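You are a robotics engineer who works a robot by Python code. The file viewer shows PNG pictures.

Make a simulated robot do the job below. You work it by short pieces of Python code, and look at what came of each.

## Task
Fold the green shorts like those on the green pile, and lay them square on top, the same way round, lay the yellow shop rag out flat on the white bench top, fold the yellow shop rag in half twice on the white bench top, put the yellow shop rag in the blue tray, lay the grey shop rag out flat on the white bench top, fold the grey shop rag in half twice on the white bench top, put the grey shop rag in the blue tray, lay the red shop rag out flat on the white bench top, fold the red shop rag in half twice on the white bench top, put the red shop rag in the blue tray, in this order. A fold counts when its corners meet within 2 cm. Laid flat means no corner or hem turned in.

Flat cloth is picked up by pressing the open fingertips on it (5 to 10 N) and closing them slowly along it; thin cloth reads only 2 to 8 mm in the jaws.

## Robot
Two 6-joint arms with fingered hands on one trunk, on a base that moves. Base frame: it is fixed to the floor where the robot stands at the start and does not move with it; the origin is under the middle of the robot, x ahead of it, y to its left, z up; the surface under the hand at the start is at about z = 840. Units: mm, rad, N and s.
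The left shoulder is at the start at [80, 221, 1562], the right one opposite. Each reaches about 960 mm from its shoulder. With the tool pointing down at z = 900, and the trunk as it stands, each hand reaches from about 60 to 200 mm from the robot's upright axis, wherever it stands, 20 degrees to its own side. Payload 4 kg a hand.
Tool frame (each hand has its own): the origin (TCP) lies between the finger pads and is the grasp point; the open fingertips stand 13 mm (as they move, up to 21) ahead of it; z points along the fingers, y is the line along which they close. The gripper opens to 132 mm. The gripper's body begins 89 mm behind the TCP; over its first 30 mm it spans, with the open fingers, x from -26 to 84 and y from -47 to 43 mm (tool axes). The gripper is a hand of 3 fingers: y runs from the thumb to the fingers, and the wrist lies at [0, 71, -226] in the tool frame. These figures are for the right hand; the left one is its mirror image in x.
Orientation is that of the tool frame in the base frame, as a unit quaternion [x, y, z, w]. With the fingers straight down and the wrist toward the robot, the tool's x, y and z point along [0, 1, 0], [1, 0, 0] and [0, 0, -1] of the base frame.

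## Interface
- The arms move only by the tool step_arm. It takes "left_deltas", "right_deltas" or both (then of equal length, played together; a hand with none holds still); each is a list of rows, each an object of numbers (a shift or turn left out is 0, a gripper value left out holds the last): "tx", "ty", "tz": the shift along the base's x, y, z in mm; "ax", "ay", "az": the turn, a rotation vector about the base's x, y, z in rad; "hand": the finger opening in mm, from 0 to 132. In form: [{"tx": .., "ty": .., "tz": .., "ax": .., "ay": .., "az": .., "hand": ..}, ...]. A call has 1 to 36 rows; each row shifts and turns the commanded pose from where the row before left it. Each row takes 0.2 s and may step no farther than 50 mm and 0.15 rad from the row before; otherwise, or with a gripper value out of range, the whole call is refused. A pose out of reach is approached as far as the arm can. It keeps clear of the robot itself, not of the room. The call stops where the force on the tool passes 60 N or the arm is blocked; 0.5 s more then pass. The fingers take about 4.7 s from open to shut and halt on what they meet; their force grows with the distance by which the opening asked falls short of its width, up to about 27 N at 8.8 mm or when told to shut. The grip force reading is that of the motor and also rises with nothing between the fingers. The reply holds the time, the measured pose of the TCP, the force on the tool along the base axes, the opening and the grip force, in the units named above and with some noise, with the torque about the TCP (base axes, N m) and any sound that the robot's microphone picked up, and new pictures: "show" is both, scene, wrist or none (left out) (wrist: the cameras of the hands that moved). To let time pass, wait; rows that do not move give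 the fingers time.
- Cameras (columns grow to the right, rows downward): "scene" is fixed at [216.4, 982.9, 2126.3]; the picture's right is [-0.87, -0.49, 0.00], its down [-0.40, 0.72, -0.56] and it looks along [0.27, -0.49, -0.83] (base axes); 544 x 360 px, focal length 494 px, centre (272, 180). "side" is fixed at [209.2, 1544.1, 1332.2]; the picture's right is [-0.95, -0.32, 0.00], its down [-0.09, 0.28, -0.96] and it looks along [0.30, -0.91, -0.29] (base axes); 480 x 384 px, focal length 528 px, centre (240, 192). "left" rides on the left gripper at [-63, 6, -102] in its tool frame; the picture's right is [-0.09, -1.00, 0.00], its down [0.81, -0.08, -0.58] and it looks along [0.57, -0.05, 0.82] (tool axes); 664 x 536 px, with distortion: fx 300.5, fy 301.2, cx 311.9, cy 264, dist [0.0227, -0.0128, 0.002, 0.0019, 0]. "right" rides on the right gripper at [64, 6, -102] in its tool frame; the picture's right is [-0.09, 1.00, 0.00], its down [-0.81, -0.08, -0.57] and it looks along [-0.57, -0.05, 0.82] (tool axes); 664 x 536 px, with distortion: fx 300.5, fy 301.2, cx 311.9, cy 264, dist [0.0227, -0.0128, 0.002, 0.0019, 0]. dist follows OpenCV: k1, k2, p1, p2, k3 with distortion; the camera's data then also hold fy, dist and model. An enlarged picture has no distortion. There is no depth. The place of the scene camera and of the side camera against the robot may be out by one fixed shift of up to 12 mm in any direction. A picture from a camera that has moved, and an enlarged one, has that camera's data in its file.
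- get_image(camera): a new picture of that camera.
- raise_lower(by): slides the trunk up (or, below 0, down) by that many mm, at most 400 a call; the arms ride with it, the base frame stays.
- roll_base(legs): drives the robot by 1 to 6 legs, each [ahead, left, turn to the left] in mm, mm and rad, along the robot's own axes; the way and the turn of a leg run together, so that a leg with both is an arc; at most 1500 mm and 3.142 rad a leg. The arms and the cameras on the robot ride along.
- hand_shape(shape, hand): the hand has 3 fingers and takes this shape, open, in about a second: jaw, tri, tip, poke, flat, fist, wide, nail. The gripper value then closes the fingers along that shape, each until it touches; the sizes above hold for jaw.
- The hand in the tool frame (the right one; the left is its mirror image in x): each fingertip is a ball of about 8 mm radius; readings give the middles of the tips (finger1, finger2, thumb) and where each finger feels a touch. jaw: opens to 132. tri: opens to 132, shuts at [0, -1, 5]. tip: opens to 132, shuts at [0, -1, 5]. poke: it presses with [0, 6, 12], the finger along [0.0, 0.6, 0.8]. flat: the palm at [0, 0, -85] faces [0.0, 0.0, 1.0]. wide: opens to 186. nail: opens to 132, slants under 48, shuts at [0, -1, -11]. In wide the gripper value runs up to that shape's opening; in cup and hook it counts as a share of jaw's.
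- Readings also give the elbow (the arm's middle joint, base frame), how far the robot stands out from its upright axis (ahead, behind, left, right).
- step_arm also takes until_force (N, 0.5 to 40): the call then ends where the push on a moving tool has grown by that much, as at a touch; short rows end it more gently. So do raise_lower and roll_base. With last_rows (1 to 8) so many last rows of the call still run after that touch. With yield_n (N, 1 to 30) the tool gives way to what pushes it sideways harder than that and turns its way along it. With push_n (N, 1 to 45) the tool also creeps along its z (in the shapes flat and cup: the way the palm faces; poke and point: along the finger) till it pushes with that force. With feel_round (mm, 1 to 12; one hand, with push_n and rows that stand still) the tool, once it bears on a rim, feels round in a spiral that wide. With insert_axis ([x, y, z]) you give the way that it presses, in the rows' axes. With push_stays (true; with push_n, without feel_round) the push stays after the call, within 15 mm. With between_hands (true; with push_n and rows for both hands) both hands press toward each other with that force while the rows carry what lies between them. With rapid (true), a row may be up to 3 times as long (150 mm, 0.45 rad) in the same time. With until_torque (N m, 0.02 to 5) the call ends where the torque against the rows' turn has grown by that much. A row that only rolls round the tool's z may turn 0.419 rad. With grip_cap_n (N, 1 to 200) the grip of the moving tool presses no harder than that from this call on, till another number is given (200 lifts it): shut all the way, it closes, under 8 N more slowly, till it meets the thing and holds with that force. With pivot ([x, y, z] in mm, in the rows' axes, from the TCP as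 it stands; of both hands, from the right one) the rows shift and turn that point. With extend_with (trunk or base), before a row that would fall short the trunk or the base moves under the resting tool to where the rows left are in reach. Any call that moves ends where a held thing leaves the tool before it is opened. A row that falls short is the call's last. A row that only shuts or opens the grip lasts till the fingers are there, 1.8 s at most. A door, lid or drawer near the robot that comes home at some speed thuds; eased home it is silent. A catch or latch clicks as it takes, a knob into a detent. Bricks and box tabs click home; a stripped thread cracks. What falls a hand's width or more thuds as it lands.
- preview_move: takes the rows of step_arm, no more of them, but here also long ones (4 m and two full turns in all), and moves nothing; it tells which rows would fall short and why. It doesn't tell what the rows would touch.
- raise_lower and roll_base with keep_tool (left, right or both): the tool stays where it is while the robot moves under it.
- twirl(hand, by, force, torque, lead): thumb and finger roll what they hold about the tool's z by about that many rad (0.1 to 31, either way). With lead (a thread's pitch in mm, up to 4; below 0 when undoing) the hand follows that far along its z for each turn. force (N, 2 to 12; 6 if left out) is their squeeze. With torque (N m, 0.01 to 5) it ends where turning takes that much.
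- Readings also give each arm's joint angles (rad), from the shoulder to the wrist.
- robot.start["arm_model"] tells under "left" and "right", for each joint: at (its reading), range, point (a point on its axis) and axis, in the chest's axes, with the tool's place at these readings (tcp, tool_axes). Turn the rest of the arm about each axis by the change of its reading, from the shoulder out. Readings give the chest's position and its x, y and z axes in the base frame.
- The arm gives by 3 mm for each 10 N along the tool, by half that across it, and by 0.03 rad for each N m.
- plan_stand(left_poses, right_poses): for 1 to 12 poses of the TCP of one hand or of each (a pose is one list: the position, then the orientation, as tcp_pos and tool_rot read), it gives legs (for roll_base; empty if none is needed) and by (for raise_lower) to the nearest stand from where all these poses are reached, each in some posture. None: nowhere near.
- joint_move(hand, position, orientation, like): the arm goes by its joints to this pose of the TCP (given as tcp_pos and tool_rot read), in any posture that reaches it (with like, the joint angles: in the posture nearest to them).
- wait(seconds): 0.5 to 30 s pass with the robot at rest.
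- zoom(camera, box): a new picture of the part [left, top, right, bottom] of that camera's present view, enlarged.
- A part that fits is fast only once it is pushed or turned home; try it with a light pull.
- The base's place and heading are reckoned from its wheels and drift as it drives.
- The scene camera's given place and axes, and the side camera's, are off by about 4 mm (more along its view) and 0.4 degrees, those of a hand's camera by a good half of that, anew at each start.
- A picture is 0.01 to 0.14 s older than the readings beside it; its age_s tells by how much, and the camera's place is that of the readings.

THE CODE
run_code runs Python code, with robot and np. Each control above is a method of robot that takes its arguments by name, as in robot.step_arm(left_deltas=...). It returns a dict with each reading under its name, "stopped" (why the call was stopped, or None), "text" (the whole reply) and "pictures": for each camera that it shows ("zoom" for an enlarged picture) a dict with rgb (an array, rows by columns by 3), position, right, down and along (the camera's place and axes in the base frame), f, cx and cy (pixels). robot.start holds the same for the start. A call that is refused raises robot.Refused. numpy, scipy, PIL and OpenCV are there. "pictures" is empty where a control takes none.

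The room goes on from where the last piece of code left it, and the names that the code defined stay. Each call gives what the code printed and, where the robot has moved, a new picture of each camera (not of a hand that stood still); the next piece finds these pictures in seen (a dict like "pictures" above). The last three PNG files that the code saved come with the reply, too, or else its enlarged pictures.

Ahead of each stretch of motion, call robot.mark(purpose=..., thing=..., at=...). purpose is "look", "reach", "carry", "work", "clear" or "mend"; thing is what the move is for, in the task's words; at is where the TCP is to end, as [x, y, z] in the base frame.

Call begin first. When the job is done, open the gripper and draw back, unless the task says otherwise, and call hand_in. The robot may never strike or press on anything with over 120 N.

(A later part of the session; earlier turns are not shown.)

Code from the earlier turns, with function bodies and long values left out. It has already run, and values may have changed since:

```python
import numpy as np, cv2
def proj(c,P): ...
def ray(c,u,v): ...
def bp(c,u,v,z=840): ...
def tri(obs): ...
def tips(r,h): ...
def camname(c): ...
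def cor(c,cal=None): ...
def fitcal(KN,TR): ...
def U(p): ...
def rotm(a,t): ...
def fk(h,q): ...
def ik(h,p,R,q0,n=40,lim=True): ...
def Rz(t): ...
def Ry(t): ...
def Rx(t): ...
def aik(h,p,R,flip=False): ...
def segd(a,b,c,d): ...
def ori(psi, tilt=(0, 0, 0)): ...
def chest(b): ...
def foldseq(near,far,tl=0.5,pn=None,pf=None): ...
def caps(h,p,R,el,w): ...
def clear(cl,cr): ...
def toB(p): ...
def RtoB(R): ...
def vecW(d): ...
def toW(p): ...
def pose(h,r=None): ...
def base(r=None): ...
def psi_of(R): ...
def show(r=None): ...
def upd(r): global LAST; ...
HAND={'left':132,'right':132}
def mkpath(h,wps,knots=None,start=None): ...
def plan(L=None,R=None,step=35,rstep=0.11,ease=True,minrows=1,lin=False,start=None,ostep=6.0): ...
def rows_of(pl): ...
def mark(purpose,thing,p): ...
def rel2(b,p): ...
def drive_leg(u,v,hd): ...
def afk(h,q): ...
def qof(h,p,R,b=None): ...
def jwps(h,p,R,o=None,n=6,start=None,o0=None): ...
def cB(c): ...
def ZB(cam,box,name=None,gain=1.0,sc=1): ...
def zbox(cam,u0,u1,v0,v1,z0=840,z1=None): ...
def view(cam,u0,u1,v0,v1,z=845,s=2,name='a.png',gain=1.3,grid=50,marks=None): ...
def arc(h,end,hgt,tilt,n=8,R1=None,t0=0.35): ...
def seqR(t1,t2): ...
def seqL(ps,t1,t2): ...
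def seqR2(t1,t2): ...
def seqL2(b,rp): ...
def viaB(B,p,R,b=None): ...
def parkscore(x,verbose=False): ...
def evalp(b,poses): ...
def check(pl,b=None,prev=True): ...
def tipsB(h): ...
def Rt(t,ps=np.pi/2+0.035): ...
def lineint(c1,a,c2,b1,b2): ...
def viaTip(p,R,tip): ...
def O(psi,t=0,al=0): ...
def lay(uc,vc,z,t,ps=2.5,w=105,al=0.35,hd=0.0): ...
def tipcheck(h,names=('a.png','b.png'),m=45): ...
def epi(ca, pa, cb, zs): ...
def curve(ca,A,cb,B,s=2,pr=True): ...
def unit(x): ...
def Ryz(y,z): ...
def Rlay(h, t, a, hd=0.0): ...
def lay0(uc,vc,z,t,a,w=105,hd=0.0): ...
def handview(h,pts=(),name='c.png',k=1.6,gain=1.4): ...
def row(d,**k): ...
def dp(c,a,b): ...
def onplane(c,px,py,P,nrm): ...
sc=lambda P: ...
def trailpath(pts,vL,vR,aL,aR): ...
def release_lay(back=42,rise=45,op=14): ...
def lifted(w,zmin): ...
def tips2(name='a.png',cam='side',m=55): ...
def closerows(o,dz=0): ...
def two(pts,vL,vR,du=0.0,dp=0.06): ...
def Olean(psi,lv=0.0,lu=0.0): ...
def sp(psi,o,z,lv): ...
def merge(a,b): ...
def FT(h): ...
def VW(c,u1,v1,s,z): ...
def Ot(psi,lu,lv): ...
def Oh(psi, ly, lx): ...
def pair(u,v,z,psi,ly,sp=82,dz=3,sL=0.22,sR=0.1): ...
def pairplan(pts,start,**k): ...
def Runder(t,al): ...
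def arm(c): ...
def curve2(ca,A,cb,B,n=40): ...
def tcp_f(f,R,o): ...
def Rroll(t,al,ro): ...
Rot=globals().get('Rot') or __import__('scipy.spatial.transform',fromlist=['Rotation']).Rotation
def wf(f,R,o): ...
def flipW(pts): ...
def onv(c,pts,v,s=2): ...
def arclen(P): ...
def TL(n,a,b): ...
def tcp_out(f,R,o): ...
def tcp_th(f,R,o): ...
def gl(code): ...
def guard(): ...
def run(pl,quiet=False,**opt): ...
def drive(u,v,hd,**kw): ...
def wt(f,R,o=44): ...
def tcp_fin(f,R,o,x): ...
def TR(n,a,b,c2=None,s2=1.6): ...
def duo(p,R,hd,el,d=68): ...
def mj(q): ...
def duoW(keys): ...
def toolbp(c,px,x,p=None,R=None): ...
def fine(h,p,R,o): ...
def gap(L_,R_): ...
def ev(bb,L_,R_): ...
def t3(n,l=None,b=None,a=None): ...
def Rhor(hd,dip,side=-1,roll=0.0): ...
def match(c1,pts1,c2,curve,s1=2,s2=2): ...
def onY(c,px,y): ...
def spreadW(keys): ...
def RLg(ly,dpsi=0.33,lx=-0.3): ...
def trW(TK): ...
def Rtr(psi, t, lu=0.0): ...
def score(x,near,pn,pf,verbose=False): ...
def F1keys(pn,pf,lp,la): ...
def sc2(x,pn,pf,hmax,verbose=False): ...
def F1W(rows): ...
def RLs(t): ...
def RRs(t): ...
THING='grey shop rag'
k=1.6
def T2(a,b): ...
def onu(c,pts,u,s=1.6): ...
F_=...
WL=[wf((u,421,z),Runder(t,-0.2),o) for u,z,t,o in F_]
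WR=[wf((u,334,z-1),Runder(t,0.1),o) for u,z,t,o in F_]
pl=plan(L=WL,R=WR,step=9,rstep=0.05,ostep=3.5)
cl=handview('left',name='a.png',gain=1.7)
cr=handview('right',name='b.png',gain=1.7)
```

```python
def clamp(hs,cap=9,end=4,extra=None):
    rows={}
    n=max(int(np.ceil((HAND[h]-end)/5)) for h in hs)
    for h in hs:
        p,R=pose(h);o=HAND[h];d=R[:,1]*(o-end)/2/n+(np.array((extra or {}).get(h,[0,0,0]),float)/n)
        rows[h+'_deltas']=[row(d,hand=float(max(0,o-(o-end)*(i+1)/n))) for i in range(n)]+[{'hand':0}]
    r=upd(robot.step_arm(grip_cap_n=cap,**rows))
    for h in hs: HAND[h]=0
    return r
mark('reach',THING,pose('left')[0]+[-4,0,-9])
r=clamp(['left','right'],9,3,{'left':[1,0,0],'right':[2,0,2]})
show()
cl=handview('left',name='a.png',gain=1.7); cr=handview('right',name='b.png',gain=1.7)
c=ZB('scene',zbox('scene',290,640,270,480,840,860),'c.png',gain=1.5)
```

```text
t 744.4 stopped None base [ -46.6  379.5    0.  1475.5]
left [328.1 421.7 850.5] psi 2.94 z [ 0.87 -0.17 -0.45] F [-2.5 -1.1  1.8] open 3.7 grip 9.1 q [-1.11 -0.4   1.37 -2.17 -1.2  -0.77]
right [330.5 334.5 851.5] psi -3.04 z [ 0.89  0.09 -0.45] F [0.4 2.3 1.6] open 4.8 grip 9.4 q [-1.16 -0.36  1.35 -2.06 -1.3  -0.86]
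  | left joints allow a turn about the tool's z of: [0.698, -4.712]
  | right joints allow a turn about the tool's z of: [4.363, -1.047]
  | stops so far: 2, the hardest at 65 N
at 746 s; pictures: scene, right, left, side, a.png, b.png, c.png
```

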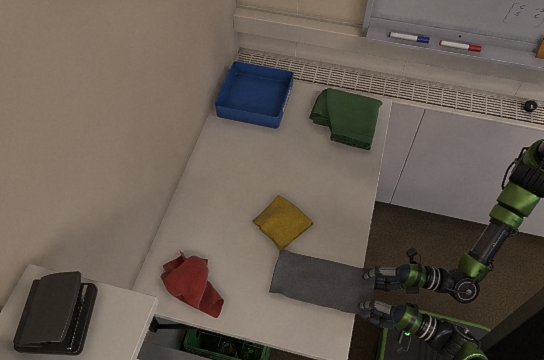

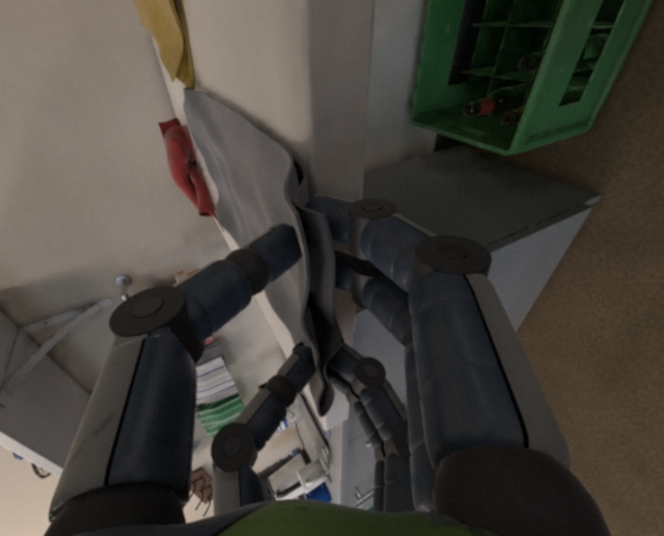

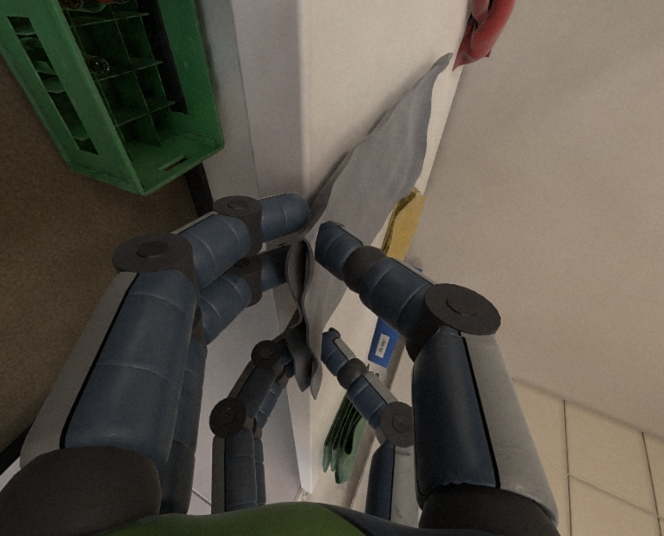

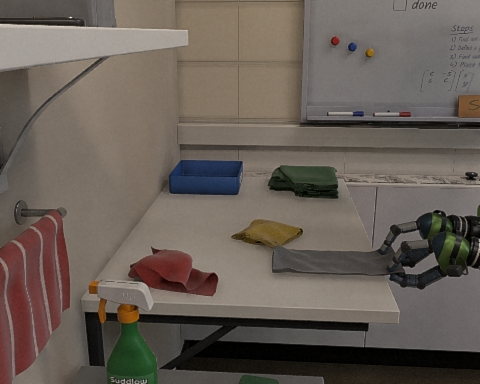

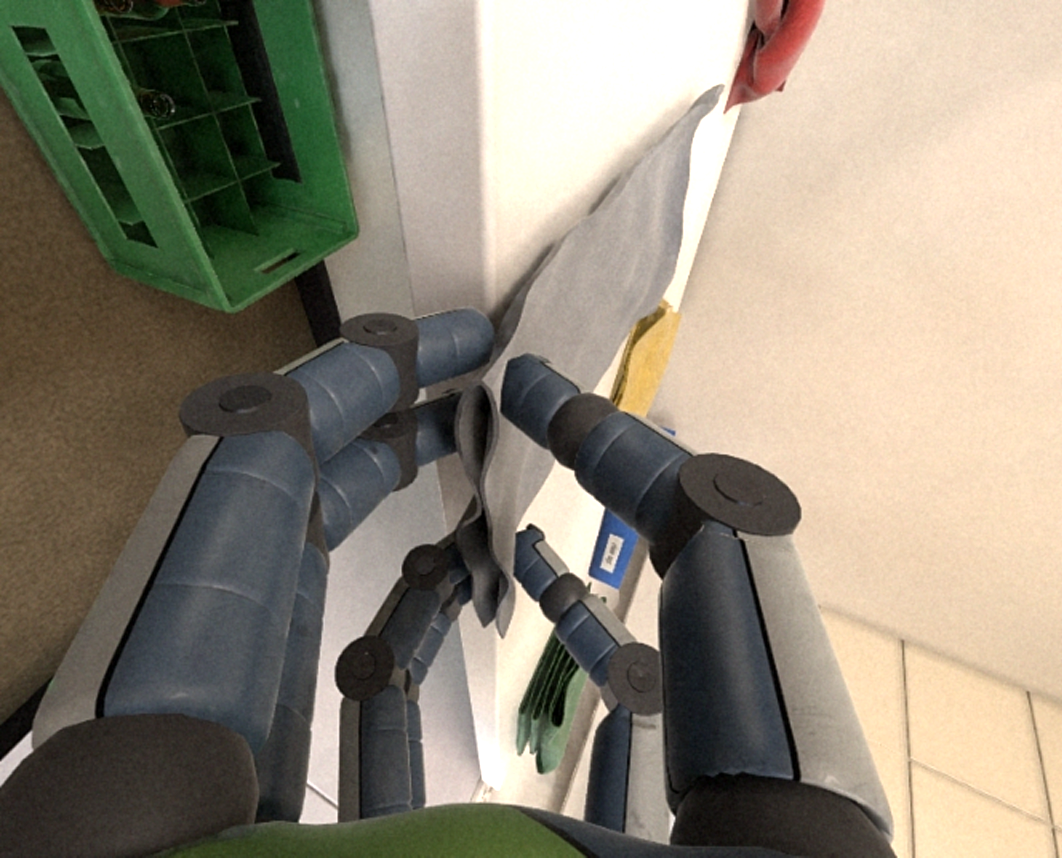

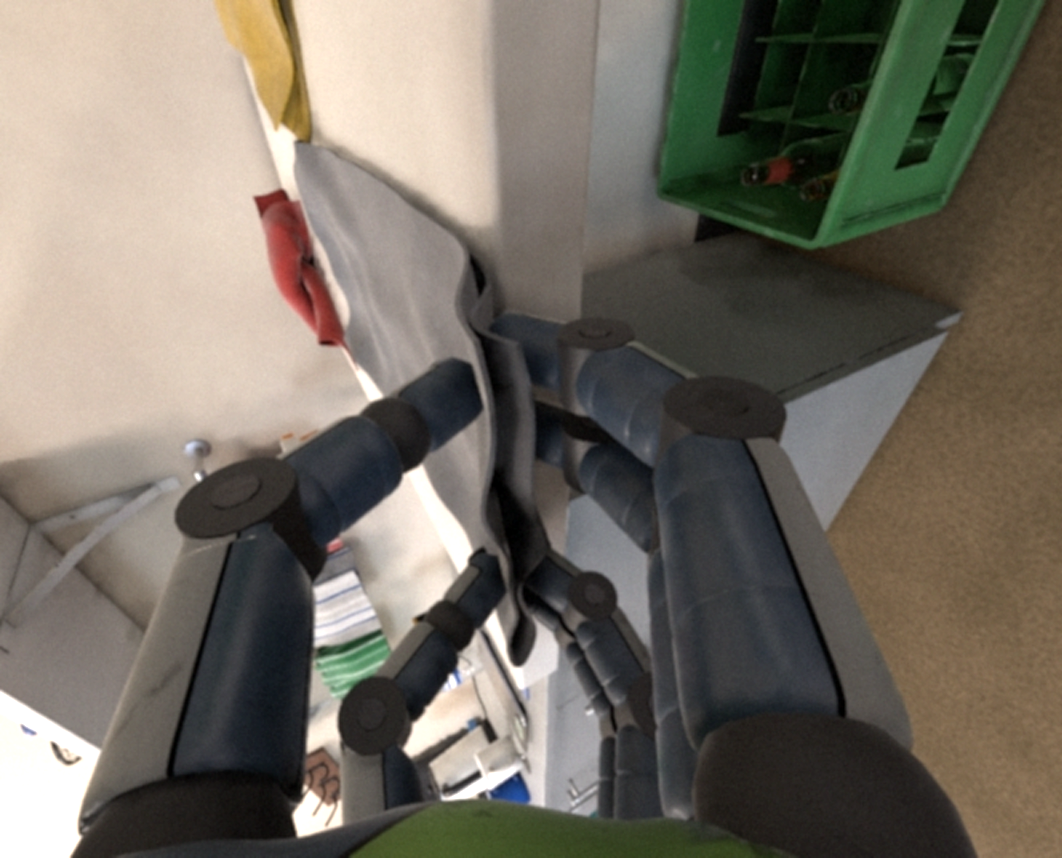

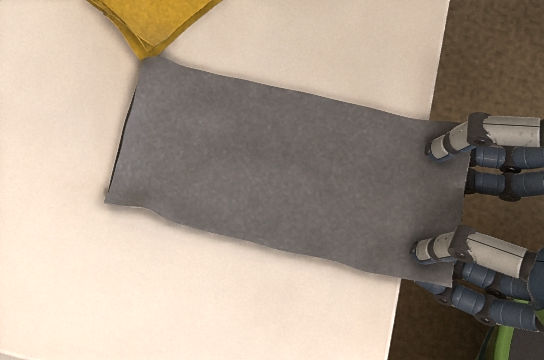

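```python
print(tipsB('left')[2].round(1),tipsB('right')[2].round(1))
ca=arm(c)
for n_,(x,y,z) in dict(thL=(421,250,862),thR=(436,148,862),endL=(451,287,858),endR=(470,124,858),farL=(106,202,852),P=(147,57,852),farmid=(120,140,850)).items(): print(n_,bp(ca,x,y,z))
c1=ZB('scene',zbox('scene',545,625,280,370,840,860),'a.png',gain=1.6)
c2=ZB('side',zbox('side',530,630,290,450,840,865),'b.png',gain=1.6)
c3=ZB('right',[150,50,260,140],'c.png',gain=2.0)
```

```text
[334.4 420.1 857.4] [336.9 335.1 858.2]
thL [341.4 420.8 862. ]
thR [342.7 335.5 862. ]
endL [314.7 442.2 858. ]
endR [319.  306.7 858. ]
farL [585.5 439.9 852. ]
P [584.3 310.9 852. ]
farmid [588.  386.2 850. ]
at 748 s; pictures: a.png, b.png, c.png
```

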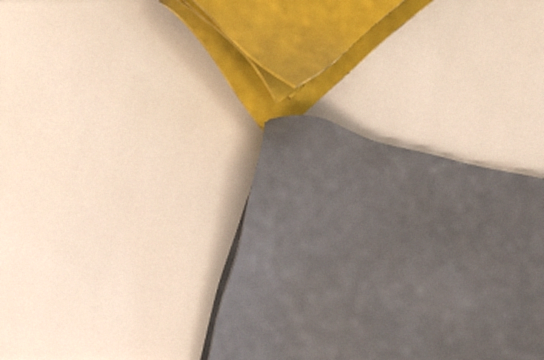

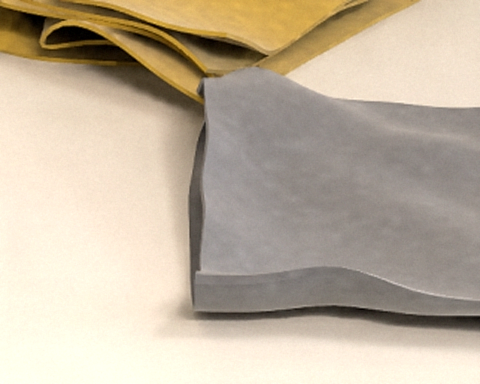

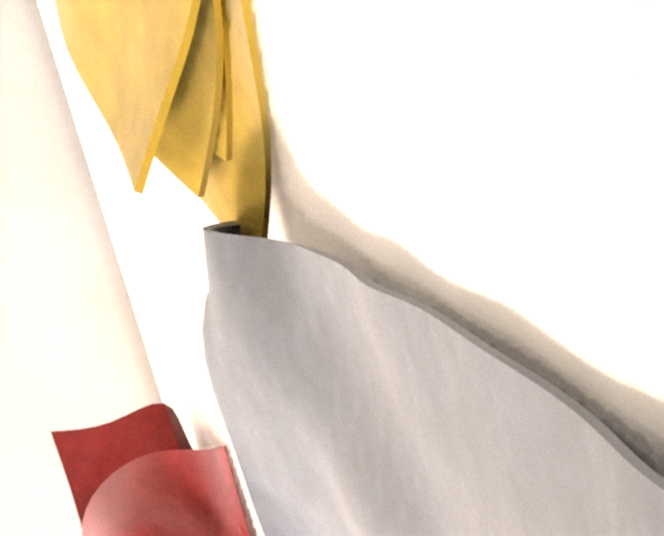

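```python
RL0g=Runder(1.1,-0.2);RR0g=Runder(1.1,0.1)
def Ry(a): return Rot.from_rotvec([0,a,0]).as_matrix()
def flip2(pts,vL=421.5,vR=335.5,du=2):
    return [((u,vL,z),Ry(1.1+ly)@RL0g,0) for u,z,ly in pts],[((u+du,vR,z),Ry(1.1+ly)@RR0g,0) for u,z,ly in pts]
WL,WR=flip2([(347,893,-0.8),(386,930,-0.45),(439,943,-0.12),(492,921,0.08),(522,893,0.12)])
print((WL[-1][1][:,2]).round(2),[gap(a,b_)[0] for a,b_ in zip(WL,WR)])
mark('work',THING,(548,421,875))
pl=plan(L=WL,R=WR,step=22,rstep=0.09)
if check(pl): run(pl)
c=ZB('side',zbox('side',420,620,300,450,840,930),'c.png',gain=1.5)
cl=handview('left',name='a.png',gain=1.5); cr=handview('right',name='b.png',gain=1.5)
```

```text
[-0.13 -0.18 -0.98] [np.float64(29.3), np.float64(29.3), np.float64(29.3), np.float64(29.3), np.float64(29.3)]
rows 18 margin(row,joint) {'left': (0.12, 18, 5), 'right': (0.2, 18, 5)} clear (26, 18)
every row is in reach
t 752.6 stopped None base [ -43.69  379.58    0.   1475.5 ]
left [523.  421.3 893.4] psi 3.05 z [-0.13 -0.18 -0.97] F [-0.2 -0.4  1.8] open 3.2 grip 8.9 q [-0.29  0.23  1.47  0.04 -1.08 -2.88]
right [524.8 335.3 893.1] psi -3.1 z [-0.12  0.09 -0.99] F [-0.9  0.4  0.1] open 4.8 grip 8.9 q [-0.33  0.24  1.45 -0.1  -1.11 -2.8 ]
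  | left joints allow a turn about the tool's z of: [0.0, -2.094]
  | right joints allow a turn about the tool's z of: [1.92, -0.175]
  | stops so far: 2, the hardest at 65 N
at 754 s; pictures: scene, right, left, side, c.png, a.png, b.png
```

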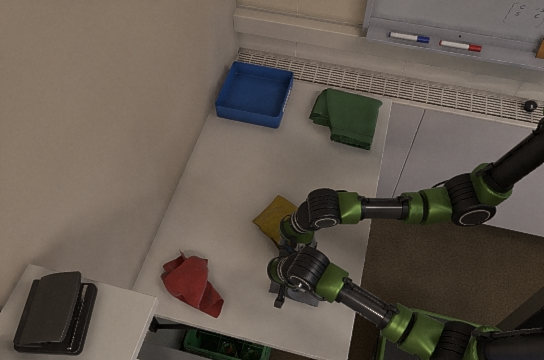

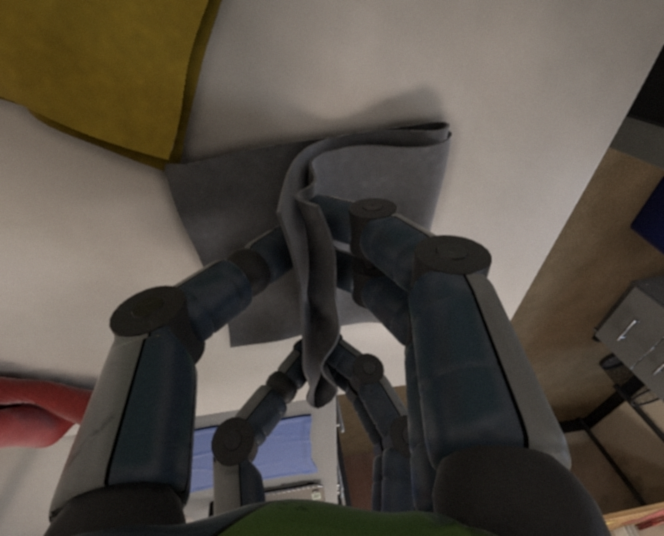

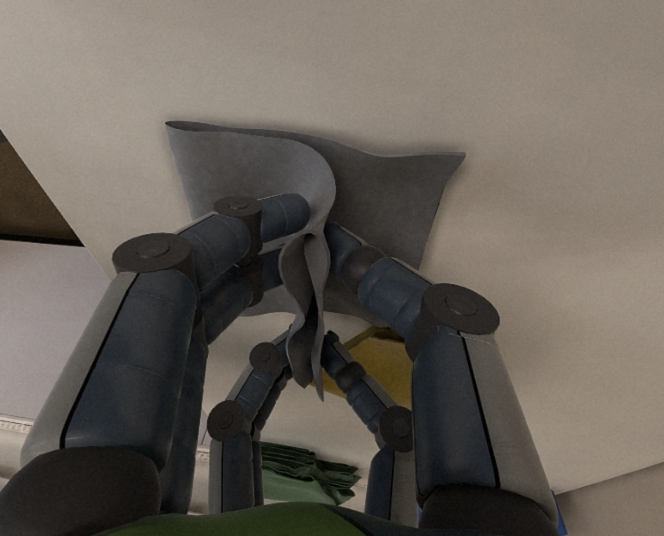

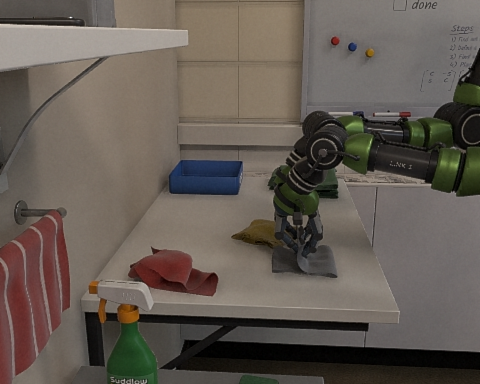

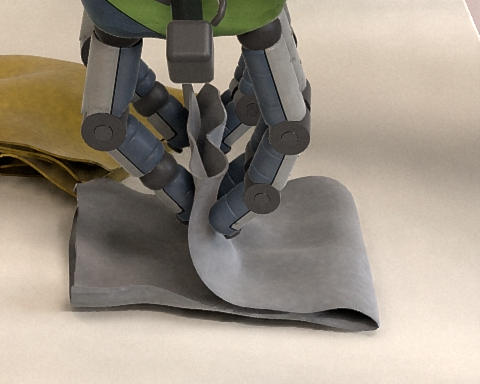

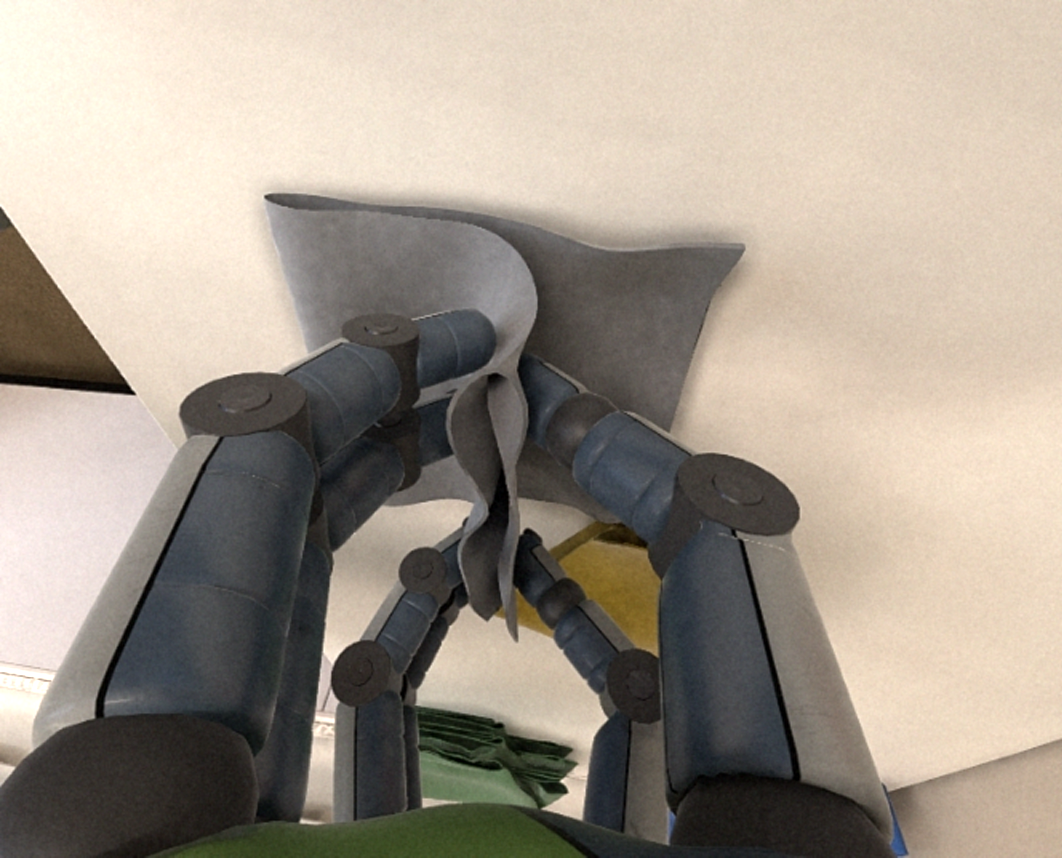

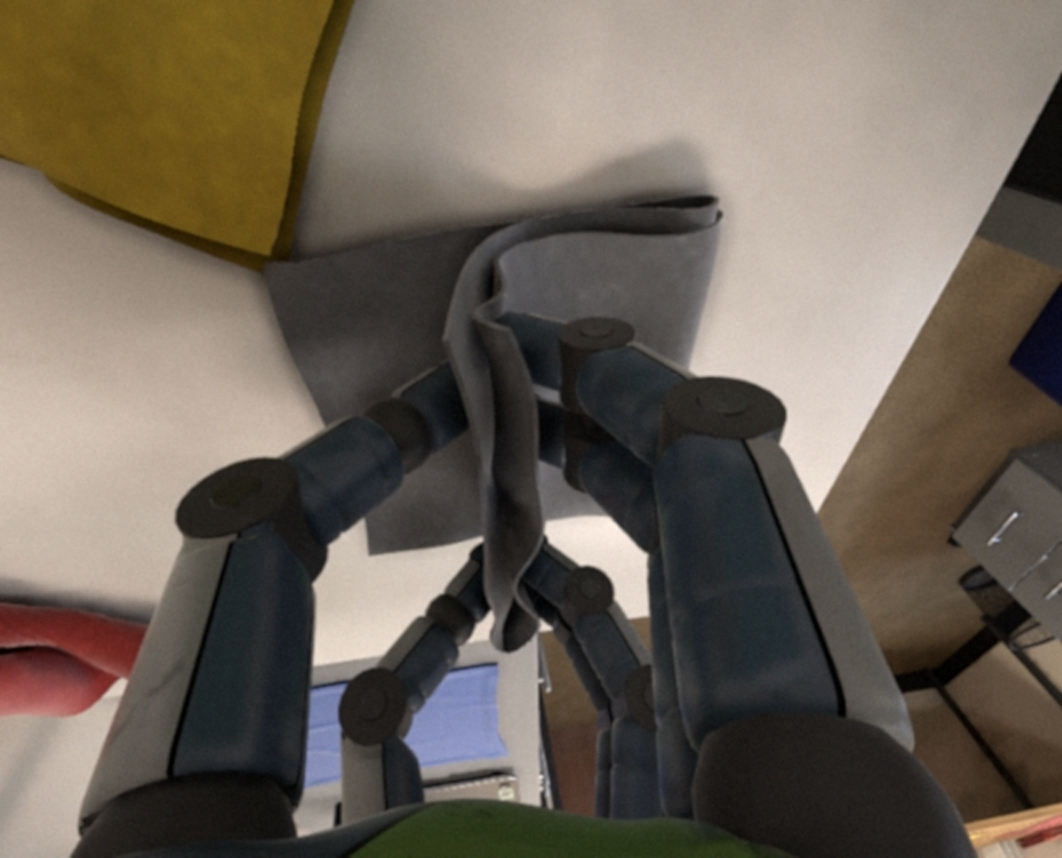

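```python
print('far crease corner',T2((745,245),(370,553)))
print('P',bp(cr,266/k,263/k,854),'crease R',bp(cr,717/k,199/k,848),bp(cr,720/k,213/k,853),'crease L',bp(cl,266/k,197/k,846))
print('Q',T2((517,640),(444,335)),'D',T2((487,618),(475,313)),'endcrease',T2((497,372),(505,652)))
cs_=arm(c)
pts=[(72,305),(150,305),(230,316),(300,323),(378,330),(360,312),(300,311),(240,305),(210,285),(192,250),(190,210),(198,176)]
P_=onv(cs_,pts,443,1);print(P_.round(0))
print('lower',np.linalg.norm(np.diff(P_[:5,[0,2]],axis=0),axis=1).sum(),'upper',np.linalg.norm(np.diff(P_[4:,[0,2]],axis=0),axis=1).sum())
```

```text
far crease corner (array([583.3, 445. , 852.4]), [1.7, 1.7])
P [583.1 310.9 854. ] crease R [454.4 307.2 848. ] [455.3 309.5 853. ] crease L [447.9 448.7 846. ]
Q (array([533.7, 308. , 908.7]), [2.4, 2.4]) D (array([524. , 308.3, 901.5]), [5.6, 5.6]) endcrease (array([527. , 441.8, 907.3]), [3.3, 3.3])
[[587. 443. 851.]
 [553. 443. 852.]
 [517. 443. 848.]
 [486. 443. 846.]
 [452. 443. 844.]
 [460. 443. 852.]
 [487. 443. 852.]
 [513. 443. 853.]
 [526. 443. 863.]
 [535. 443. 879.]
 [537. 443. 898.]
 [534. 443. 914.]]
lower 135.22885742013767 upper 134.7167611256257
at 754 s; pictures: none, as the robot has not moved
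```

```python
WL,WR=flip2([(537,882,0.12),(549,875,0.12)],vL=422.5,vR=336.5,du=0)
pl=plan(L=WL,R=WR,step=12,ease=False)
if check(pl): run(pl,quiet=True)
r=upd(robot.step_arm(left_deltas=[{'hand':18}],right_deltas=[{'hand':18}]));HAND['left']=HAND['right']=18
c=ZB('side',zbox('side',420,620,300,450,840,930),'c.png',gain=1.5)
cl=handview('left',name='a.png',gain=1.5); cr=handview('right',name='b.png',gain=1.5)
```

```text
rows 3 margin(row,joint) {'left': (0.1, 3, 5), 'right': (0.19, 3, 5)} clear (26, 3)
every row is in reach
at 757 s; pictures: scene, right, left, side, c.png, a.png, b.png
```

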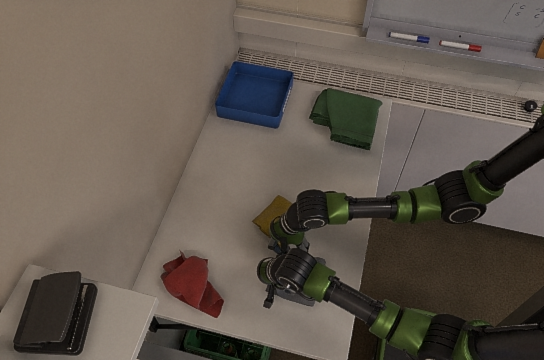

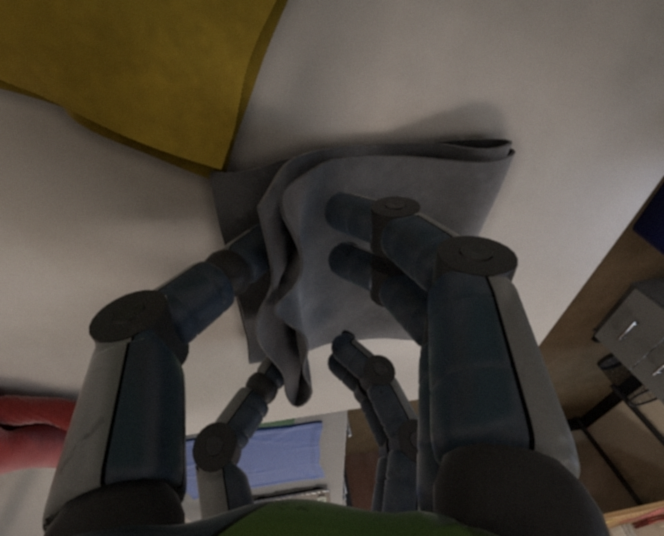

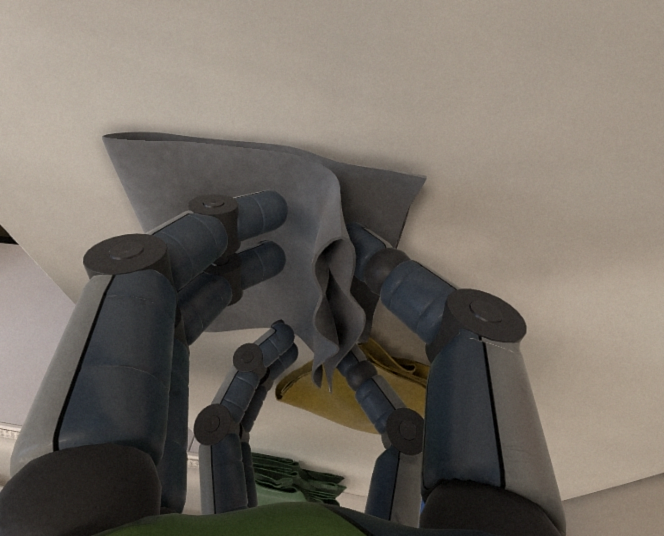

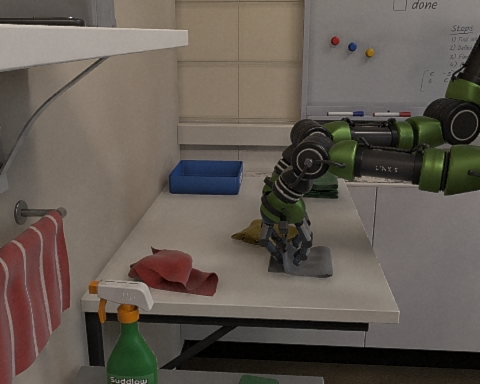

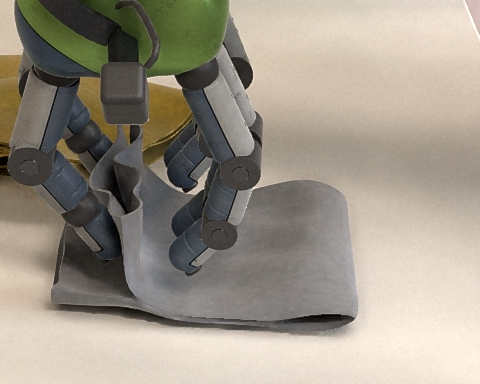

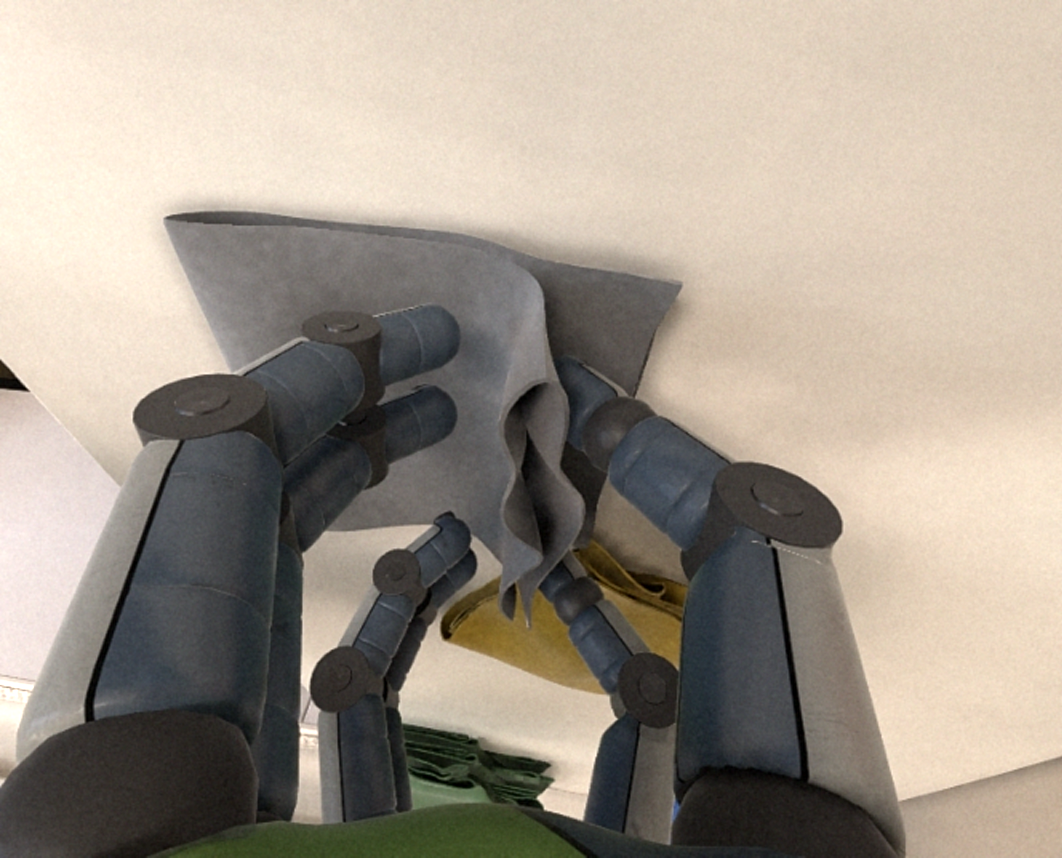

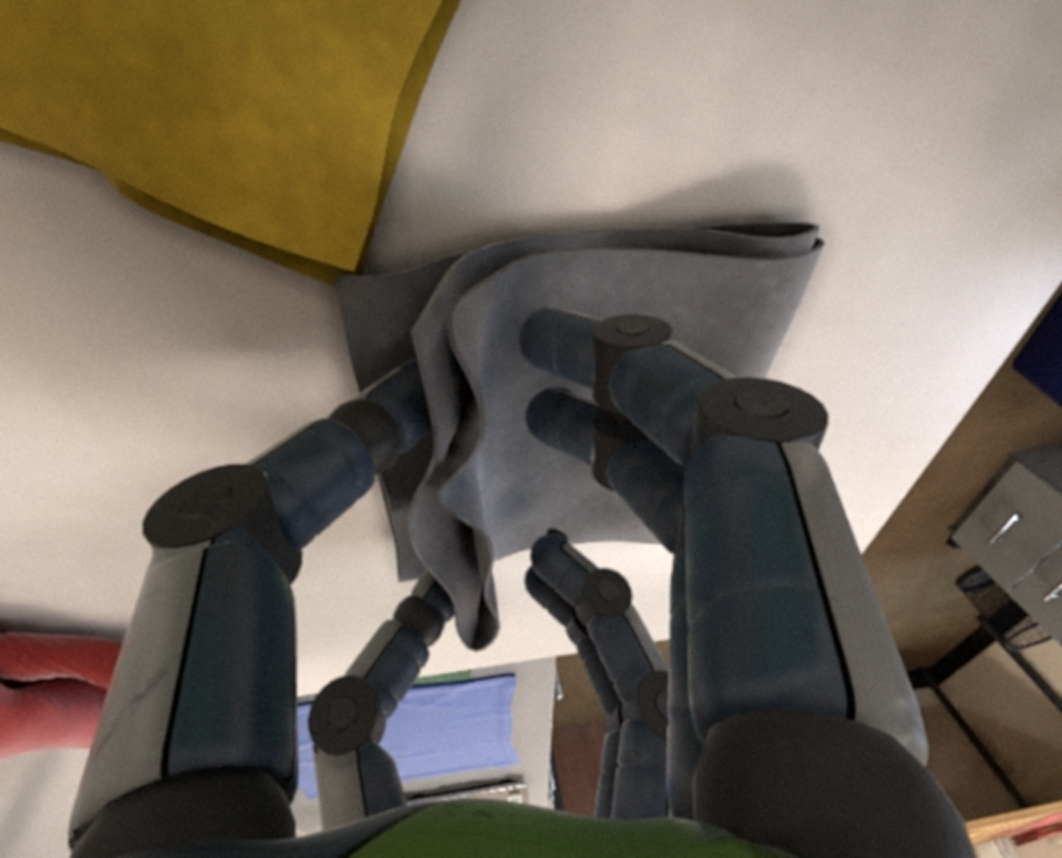

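```python
cs_=arm(c)
pts=[(52,302),(130,305),(220,322),(300,327),(345,329),(357,319),(340,312),(280,319),(200,313),(150,308),(130,285),(125,250),(124,216)]
P_=onv(cs_,pts,443,1);print(P_.round(0)[:,[0,2]].T)
print('lower',np.linalg.norm(np.diff(P_[:6,[0,2]],axis=0),axis=1).sum(),'upper',np.linalg.norm(np.diff(P_[5:,[0,2]],axis=0),axis=1).sum())
print('far crease corner',T2((683,283),(400,580)),'P',bp(cr,336/k,277/k,854),'crease R',bp(cr,817/k,228/k,848),bp(cr,823/k,243/k,853),'crease L',bp(cl,164/k,217/k,847))
mark('work',THING,(600,422,890))
WL,WR=flip2([(570,874,0.1),(592,873,0.06),(606,882,0.03),(612,905,0.0)],vL=422.5,vR=337.5,du=0)
WL=[(p,R,18) for p,R,o in WL];WR=[(p,R,18) for p,R,o in WR]
pl=plan(L=WL,R=WR,step=10)
if check(pl): run(pl)
c=ZB('side',zbox('side',440,640,300,450,840,910),'c.png',gain=1.5)
cl=handview('left',name='a.png',gain=1.5); cr=handview('right',name='b.png',gain=1.5)
```

```text
[[596. 561. 521. 486. 467. 462. 469. 495. 530. 552. 562. 564. 565.]
 [852. 852. 845. 844. 844. 849. 852. 847. 849. 851. 861. 878. 894.]]
lower 136.96413275857017 upper 139.2788337013998
far crease corner (array([591.9, 443.8, 852. ]), [1.7, 1.7]) P [585.8 310.2 854. ] crease R [458.5 311.4 848. ] [459.2 313.7 853. ] crease L [455.2 450.8 847. ]
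rows 11 margin(row,joint) {'left': (0.07, 10, 5), 'right': (0.18, 0, 5)} clear (25, 11)
every row is in reach
t 760.1 stopped None base [ -42.99  379.5     0.   1475.5 ]
left [612.  422.3 904.4] psi 3.05 z [-0.01 -0.17 -0.99] F [-0.6 -0.4  0.6] open 18.9 grip 0.0 q [-0.26  0.4   1.23  0.02 -0.91 -2.92]
right [612.  337.6 905.5] psi -3.1 z [-0.    0.09 -1.  ] F [ 0.1  0.8 -0.1] open 17.2 grip 0.0 q [-0.3   0.41  1.23 -0.12 -0.94 -2.82]
  | left joints allow a turn about the tool's z of: [0.0, -1.92]
  | right joints allow a turn about the tool's z of: [1.745, 0.0]
  | stops so far: 2, the hardest at 65 N
at 760 s; pictures: scene, right, left, side, c.png, a.png, b.png
```

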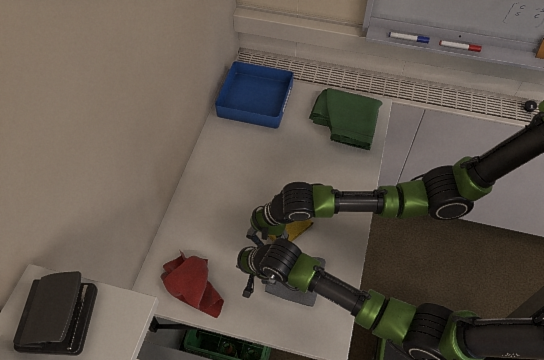

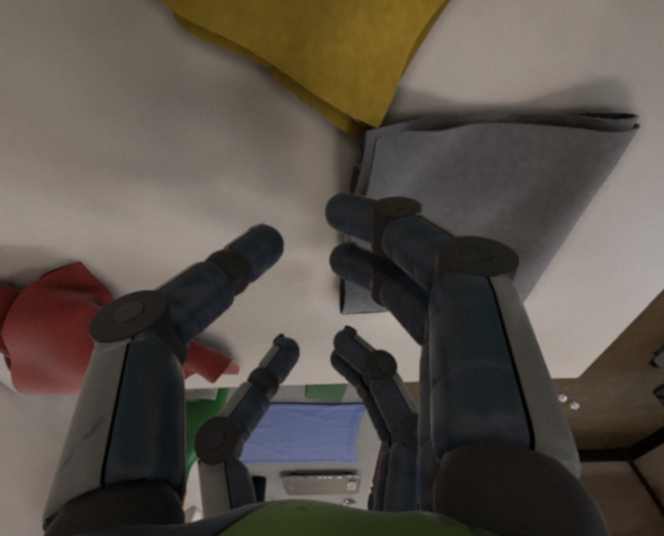

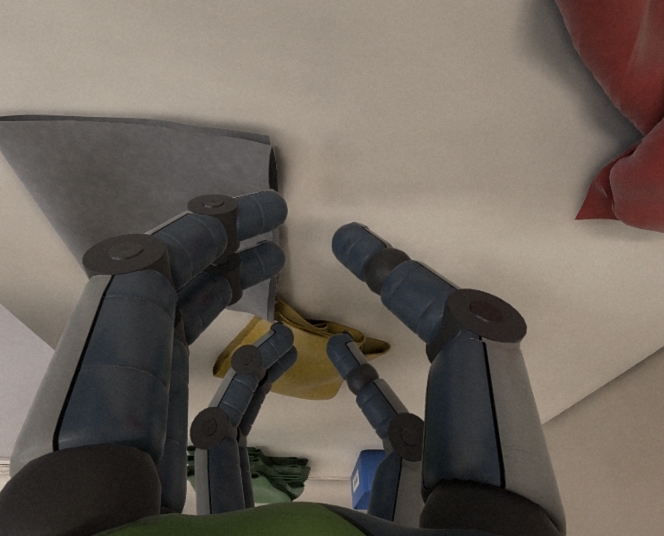

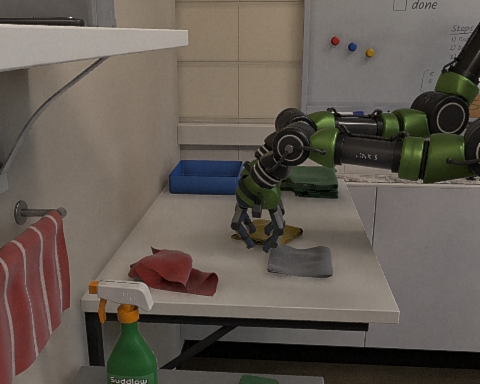

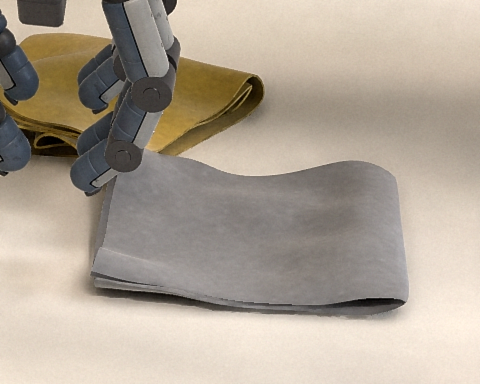

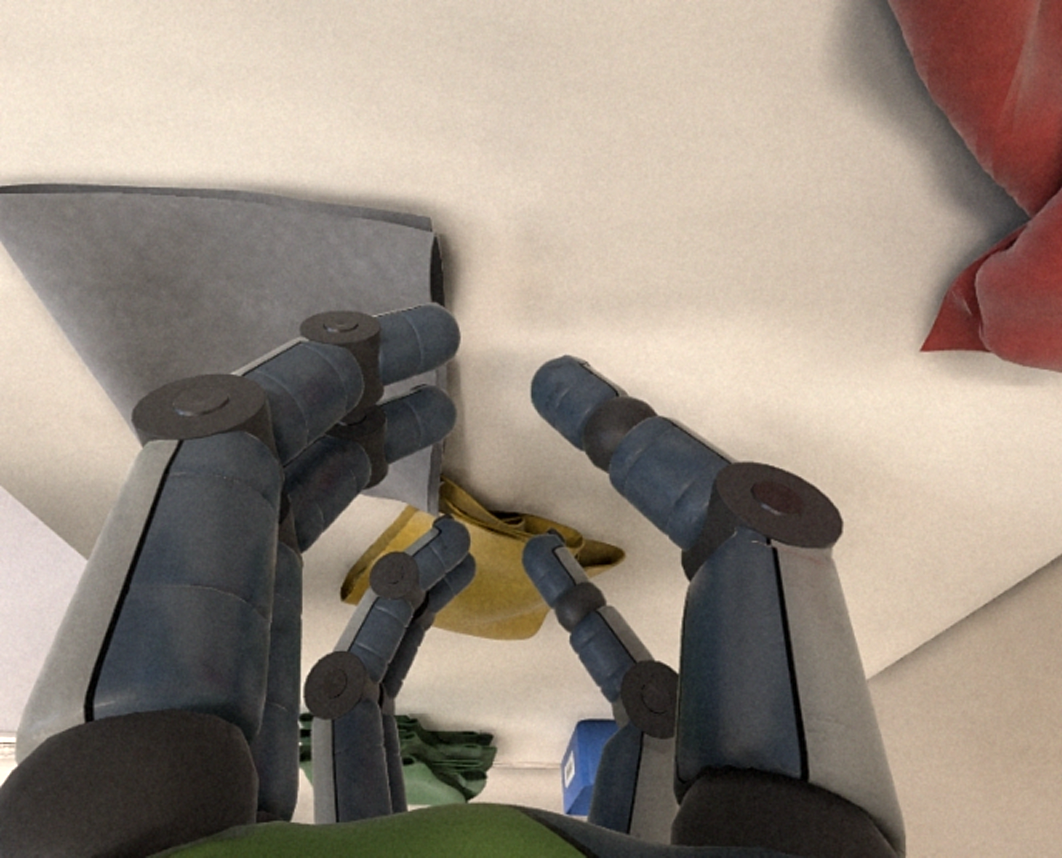

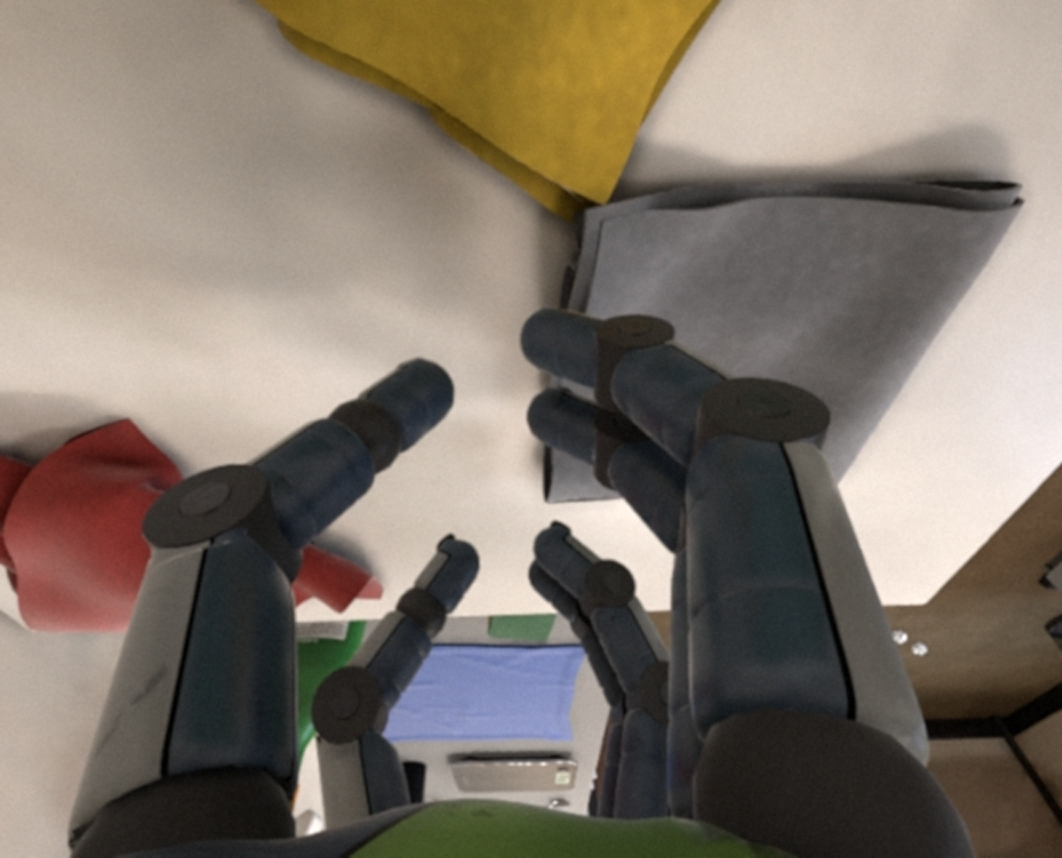

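```python
c1=ZB('right',[320,95,420,195],'a.png',gain=2.2)
c2=ZB('left',[235,265,325,345],'b.png',gain=2.0)
c3=ZB('side',zbox('side',560,620,290,350,840,880),'c.png',gain=1.5)
```

```text
at 760 s; pictures: a.png, b.png, c.png
```

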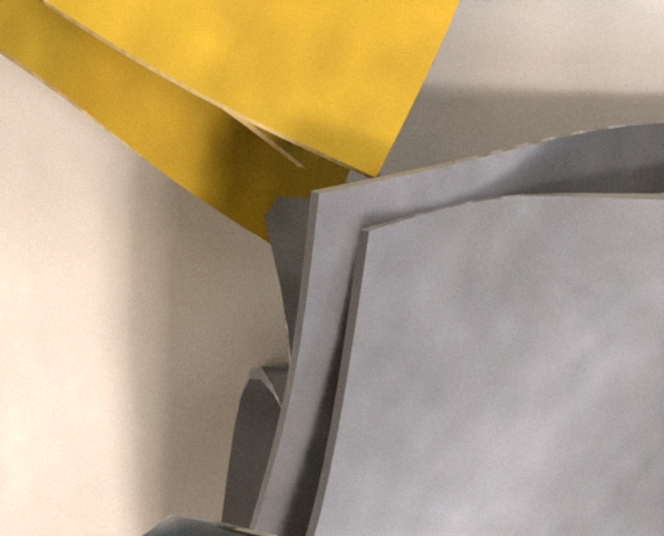

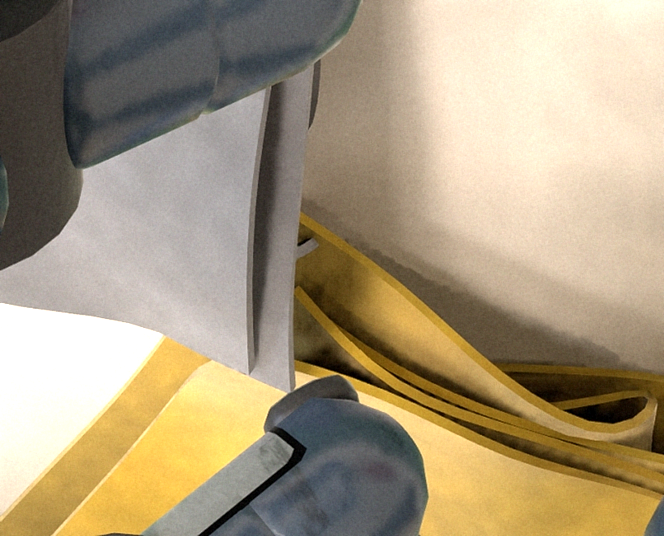

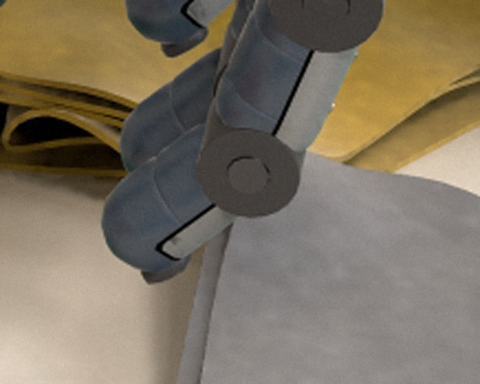

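```python
print('Q',tri([(c1,314,192),(c2,293,392)]))
print('D',tri([(c1,366,230),(c2,251,375)]))
print('P',tri([(c1,272,200),(c2,317,241)]))
print('Atip',bp(c1,268,240,845))
for z in(842,846,850,854): print('Qp bend',bp(c1,255,372,z),bp(c1,280,404,z))
c1b=ZB('right',[335,140,385,200],'a.png',gain=3.0)
```

```text
Q (array([584.5, 307.6, 862. ]), [2.1, 2.1])
D (array([580. , 310.9, 862. ]), [2.1, 2.1])
P (array([585.9, 313.3, 844.9]), [1.8, 1.8])
Atip [588.  316.7 845. ]
Qp bend [588.2 330.7 842. ] [585.5 334.2 842. ]
Qp bend [588.8 329.  846. ] [586.1 332.4 846. ]
Qp bend [589.3 327.4 850. ] [586.7 330.7 850. ]
Qp bend [589.8 325.7 854. ] [587.3 328.9 854. ]
at 760 s; pictures: a.png
```

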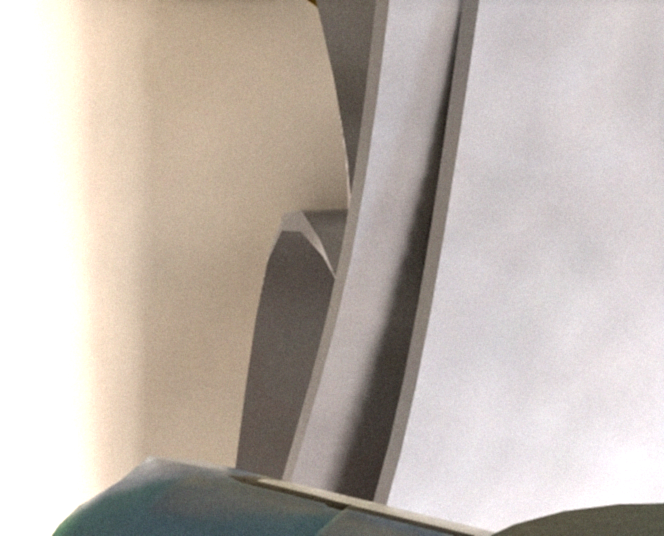

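```python
print('T',[bp(c1,377,178,z) for z in(858,864,870)],'mid',bp(c1,303,168,852))
b=base()
def low(h,w):
    f,r=fine(h,*w);i=(f[:,2]-r).argmin();return round(float((f[:,2]-r)[i]),1),int(i)
RLp=Oh(np.pi-0.25,0.0,-0.3)
for psi in(1.57,1.25,1.0):
  for ly in(0.7,0.82):
    for o in(30,44):
        R_=Oh(psi,ly,0)
        w1=wt((566,315,849.5),R_,o);w2=wt((574,346,862),R_,o)
        Lp=((550,428,858),RLp,10)
        print(psi,ly,o,ev(b,Lp,w1),low('right',w1),gap(Lp,w2)[0],gap(((510,425,858),RLp,10),w2)[0])
```

```text
T [array([580.8, 307.8, 858. ]), array([582., 306., 864.]), array([583.2, 304.2, 870. ])] mid [586.2 308.4 852. ]
1.57 0.7 30 L-0.05/5 R0.54/4 (840.5, 36) 24.6 21.7
1.57 0.7 44 L-0.05/5 R0.53/4 (840.5, 36) 16.2 10.8
1.57 0.82 30 L-0.05/5 R0.51/4 (840.5, 42) 29.0 25.2
1.57 0.82 44 L-0.05/5 R0.54/4 (840.5, 36) 21.7 16.6
1.25 0.7 30 L-0.05/5 R0.50/4 (840.5, 36) 24.5 22.3
1.25 0.7 44 L-0.05/5 R0.49/4 (840.5, 36) 17.4 14.3
1.25 0.82 30 L-0.05/5 R0.56/4 (840.5, 42) 29.3 25.0
1.25 0.82 44 L-0.05/5 R0.55/4 (840.5, 36) 24.1 18.6
1.0 0.7 30 L-0.05/5 R0.47/4 (840.5, 36) 24.2 27.4
1.0 0.7 44 L-0.05/5 R0.47/4 (840.5, 36) 16.1 23.4
1.0 0.82 30 L-0.05/5 R0.56/4 (840.5, 42) 28.4 29.0
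1.0 0.82 44 L-0.05/5 R0.55/4 (840.5, 36) 21.6 25.6
at 760 s; pictures: none, as the robot has not moved
```

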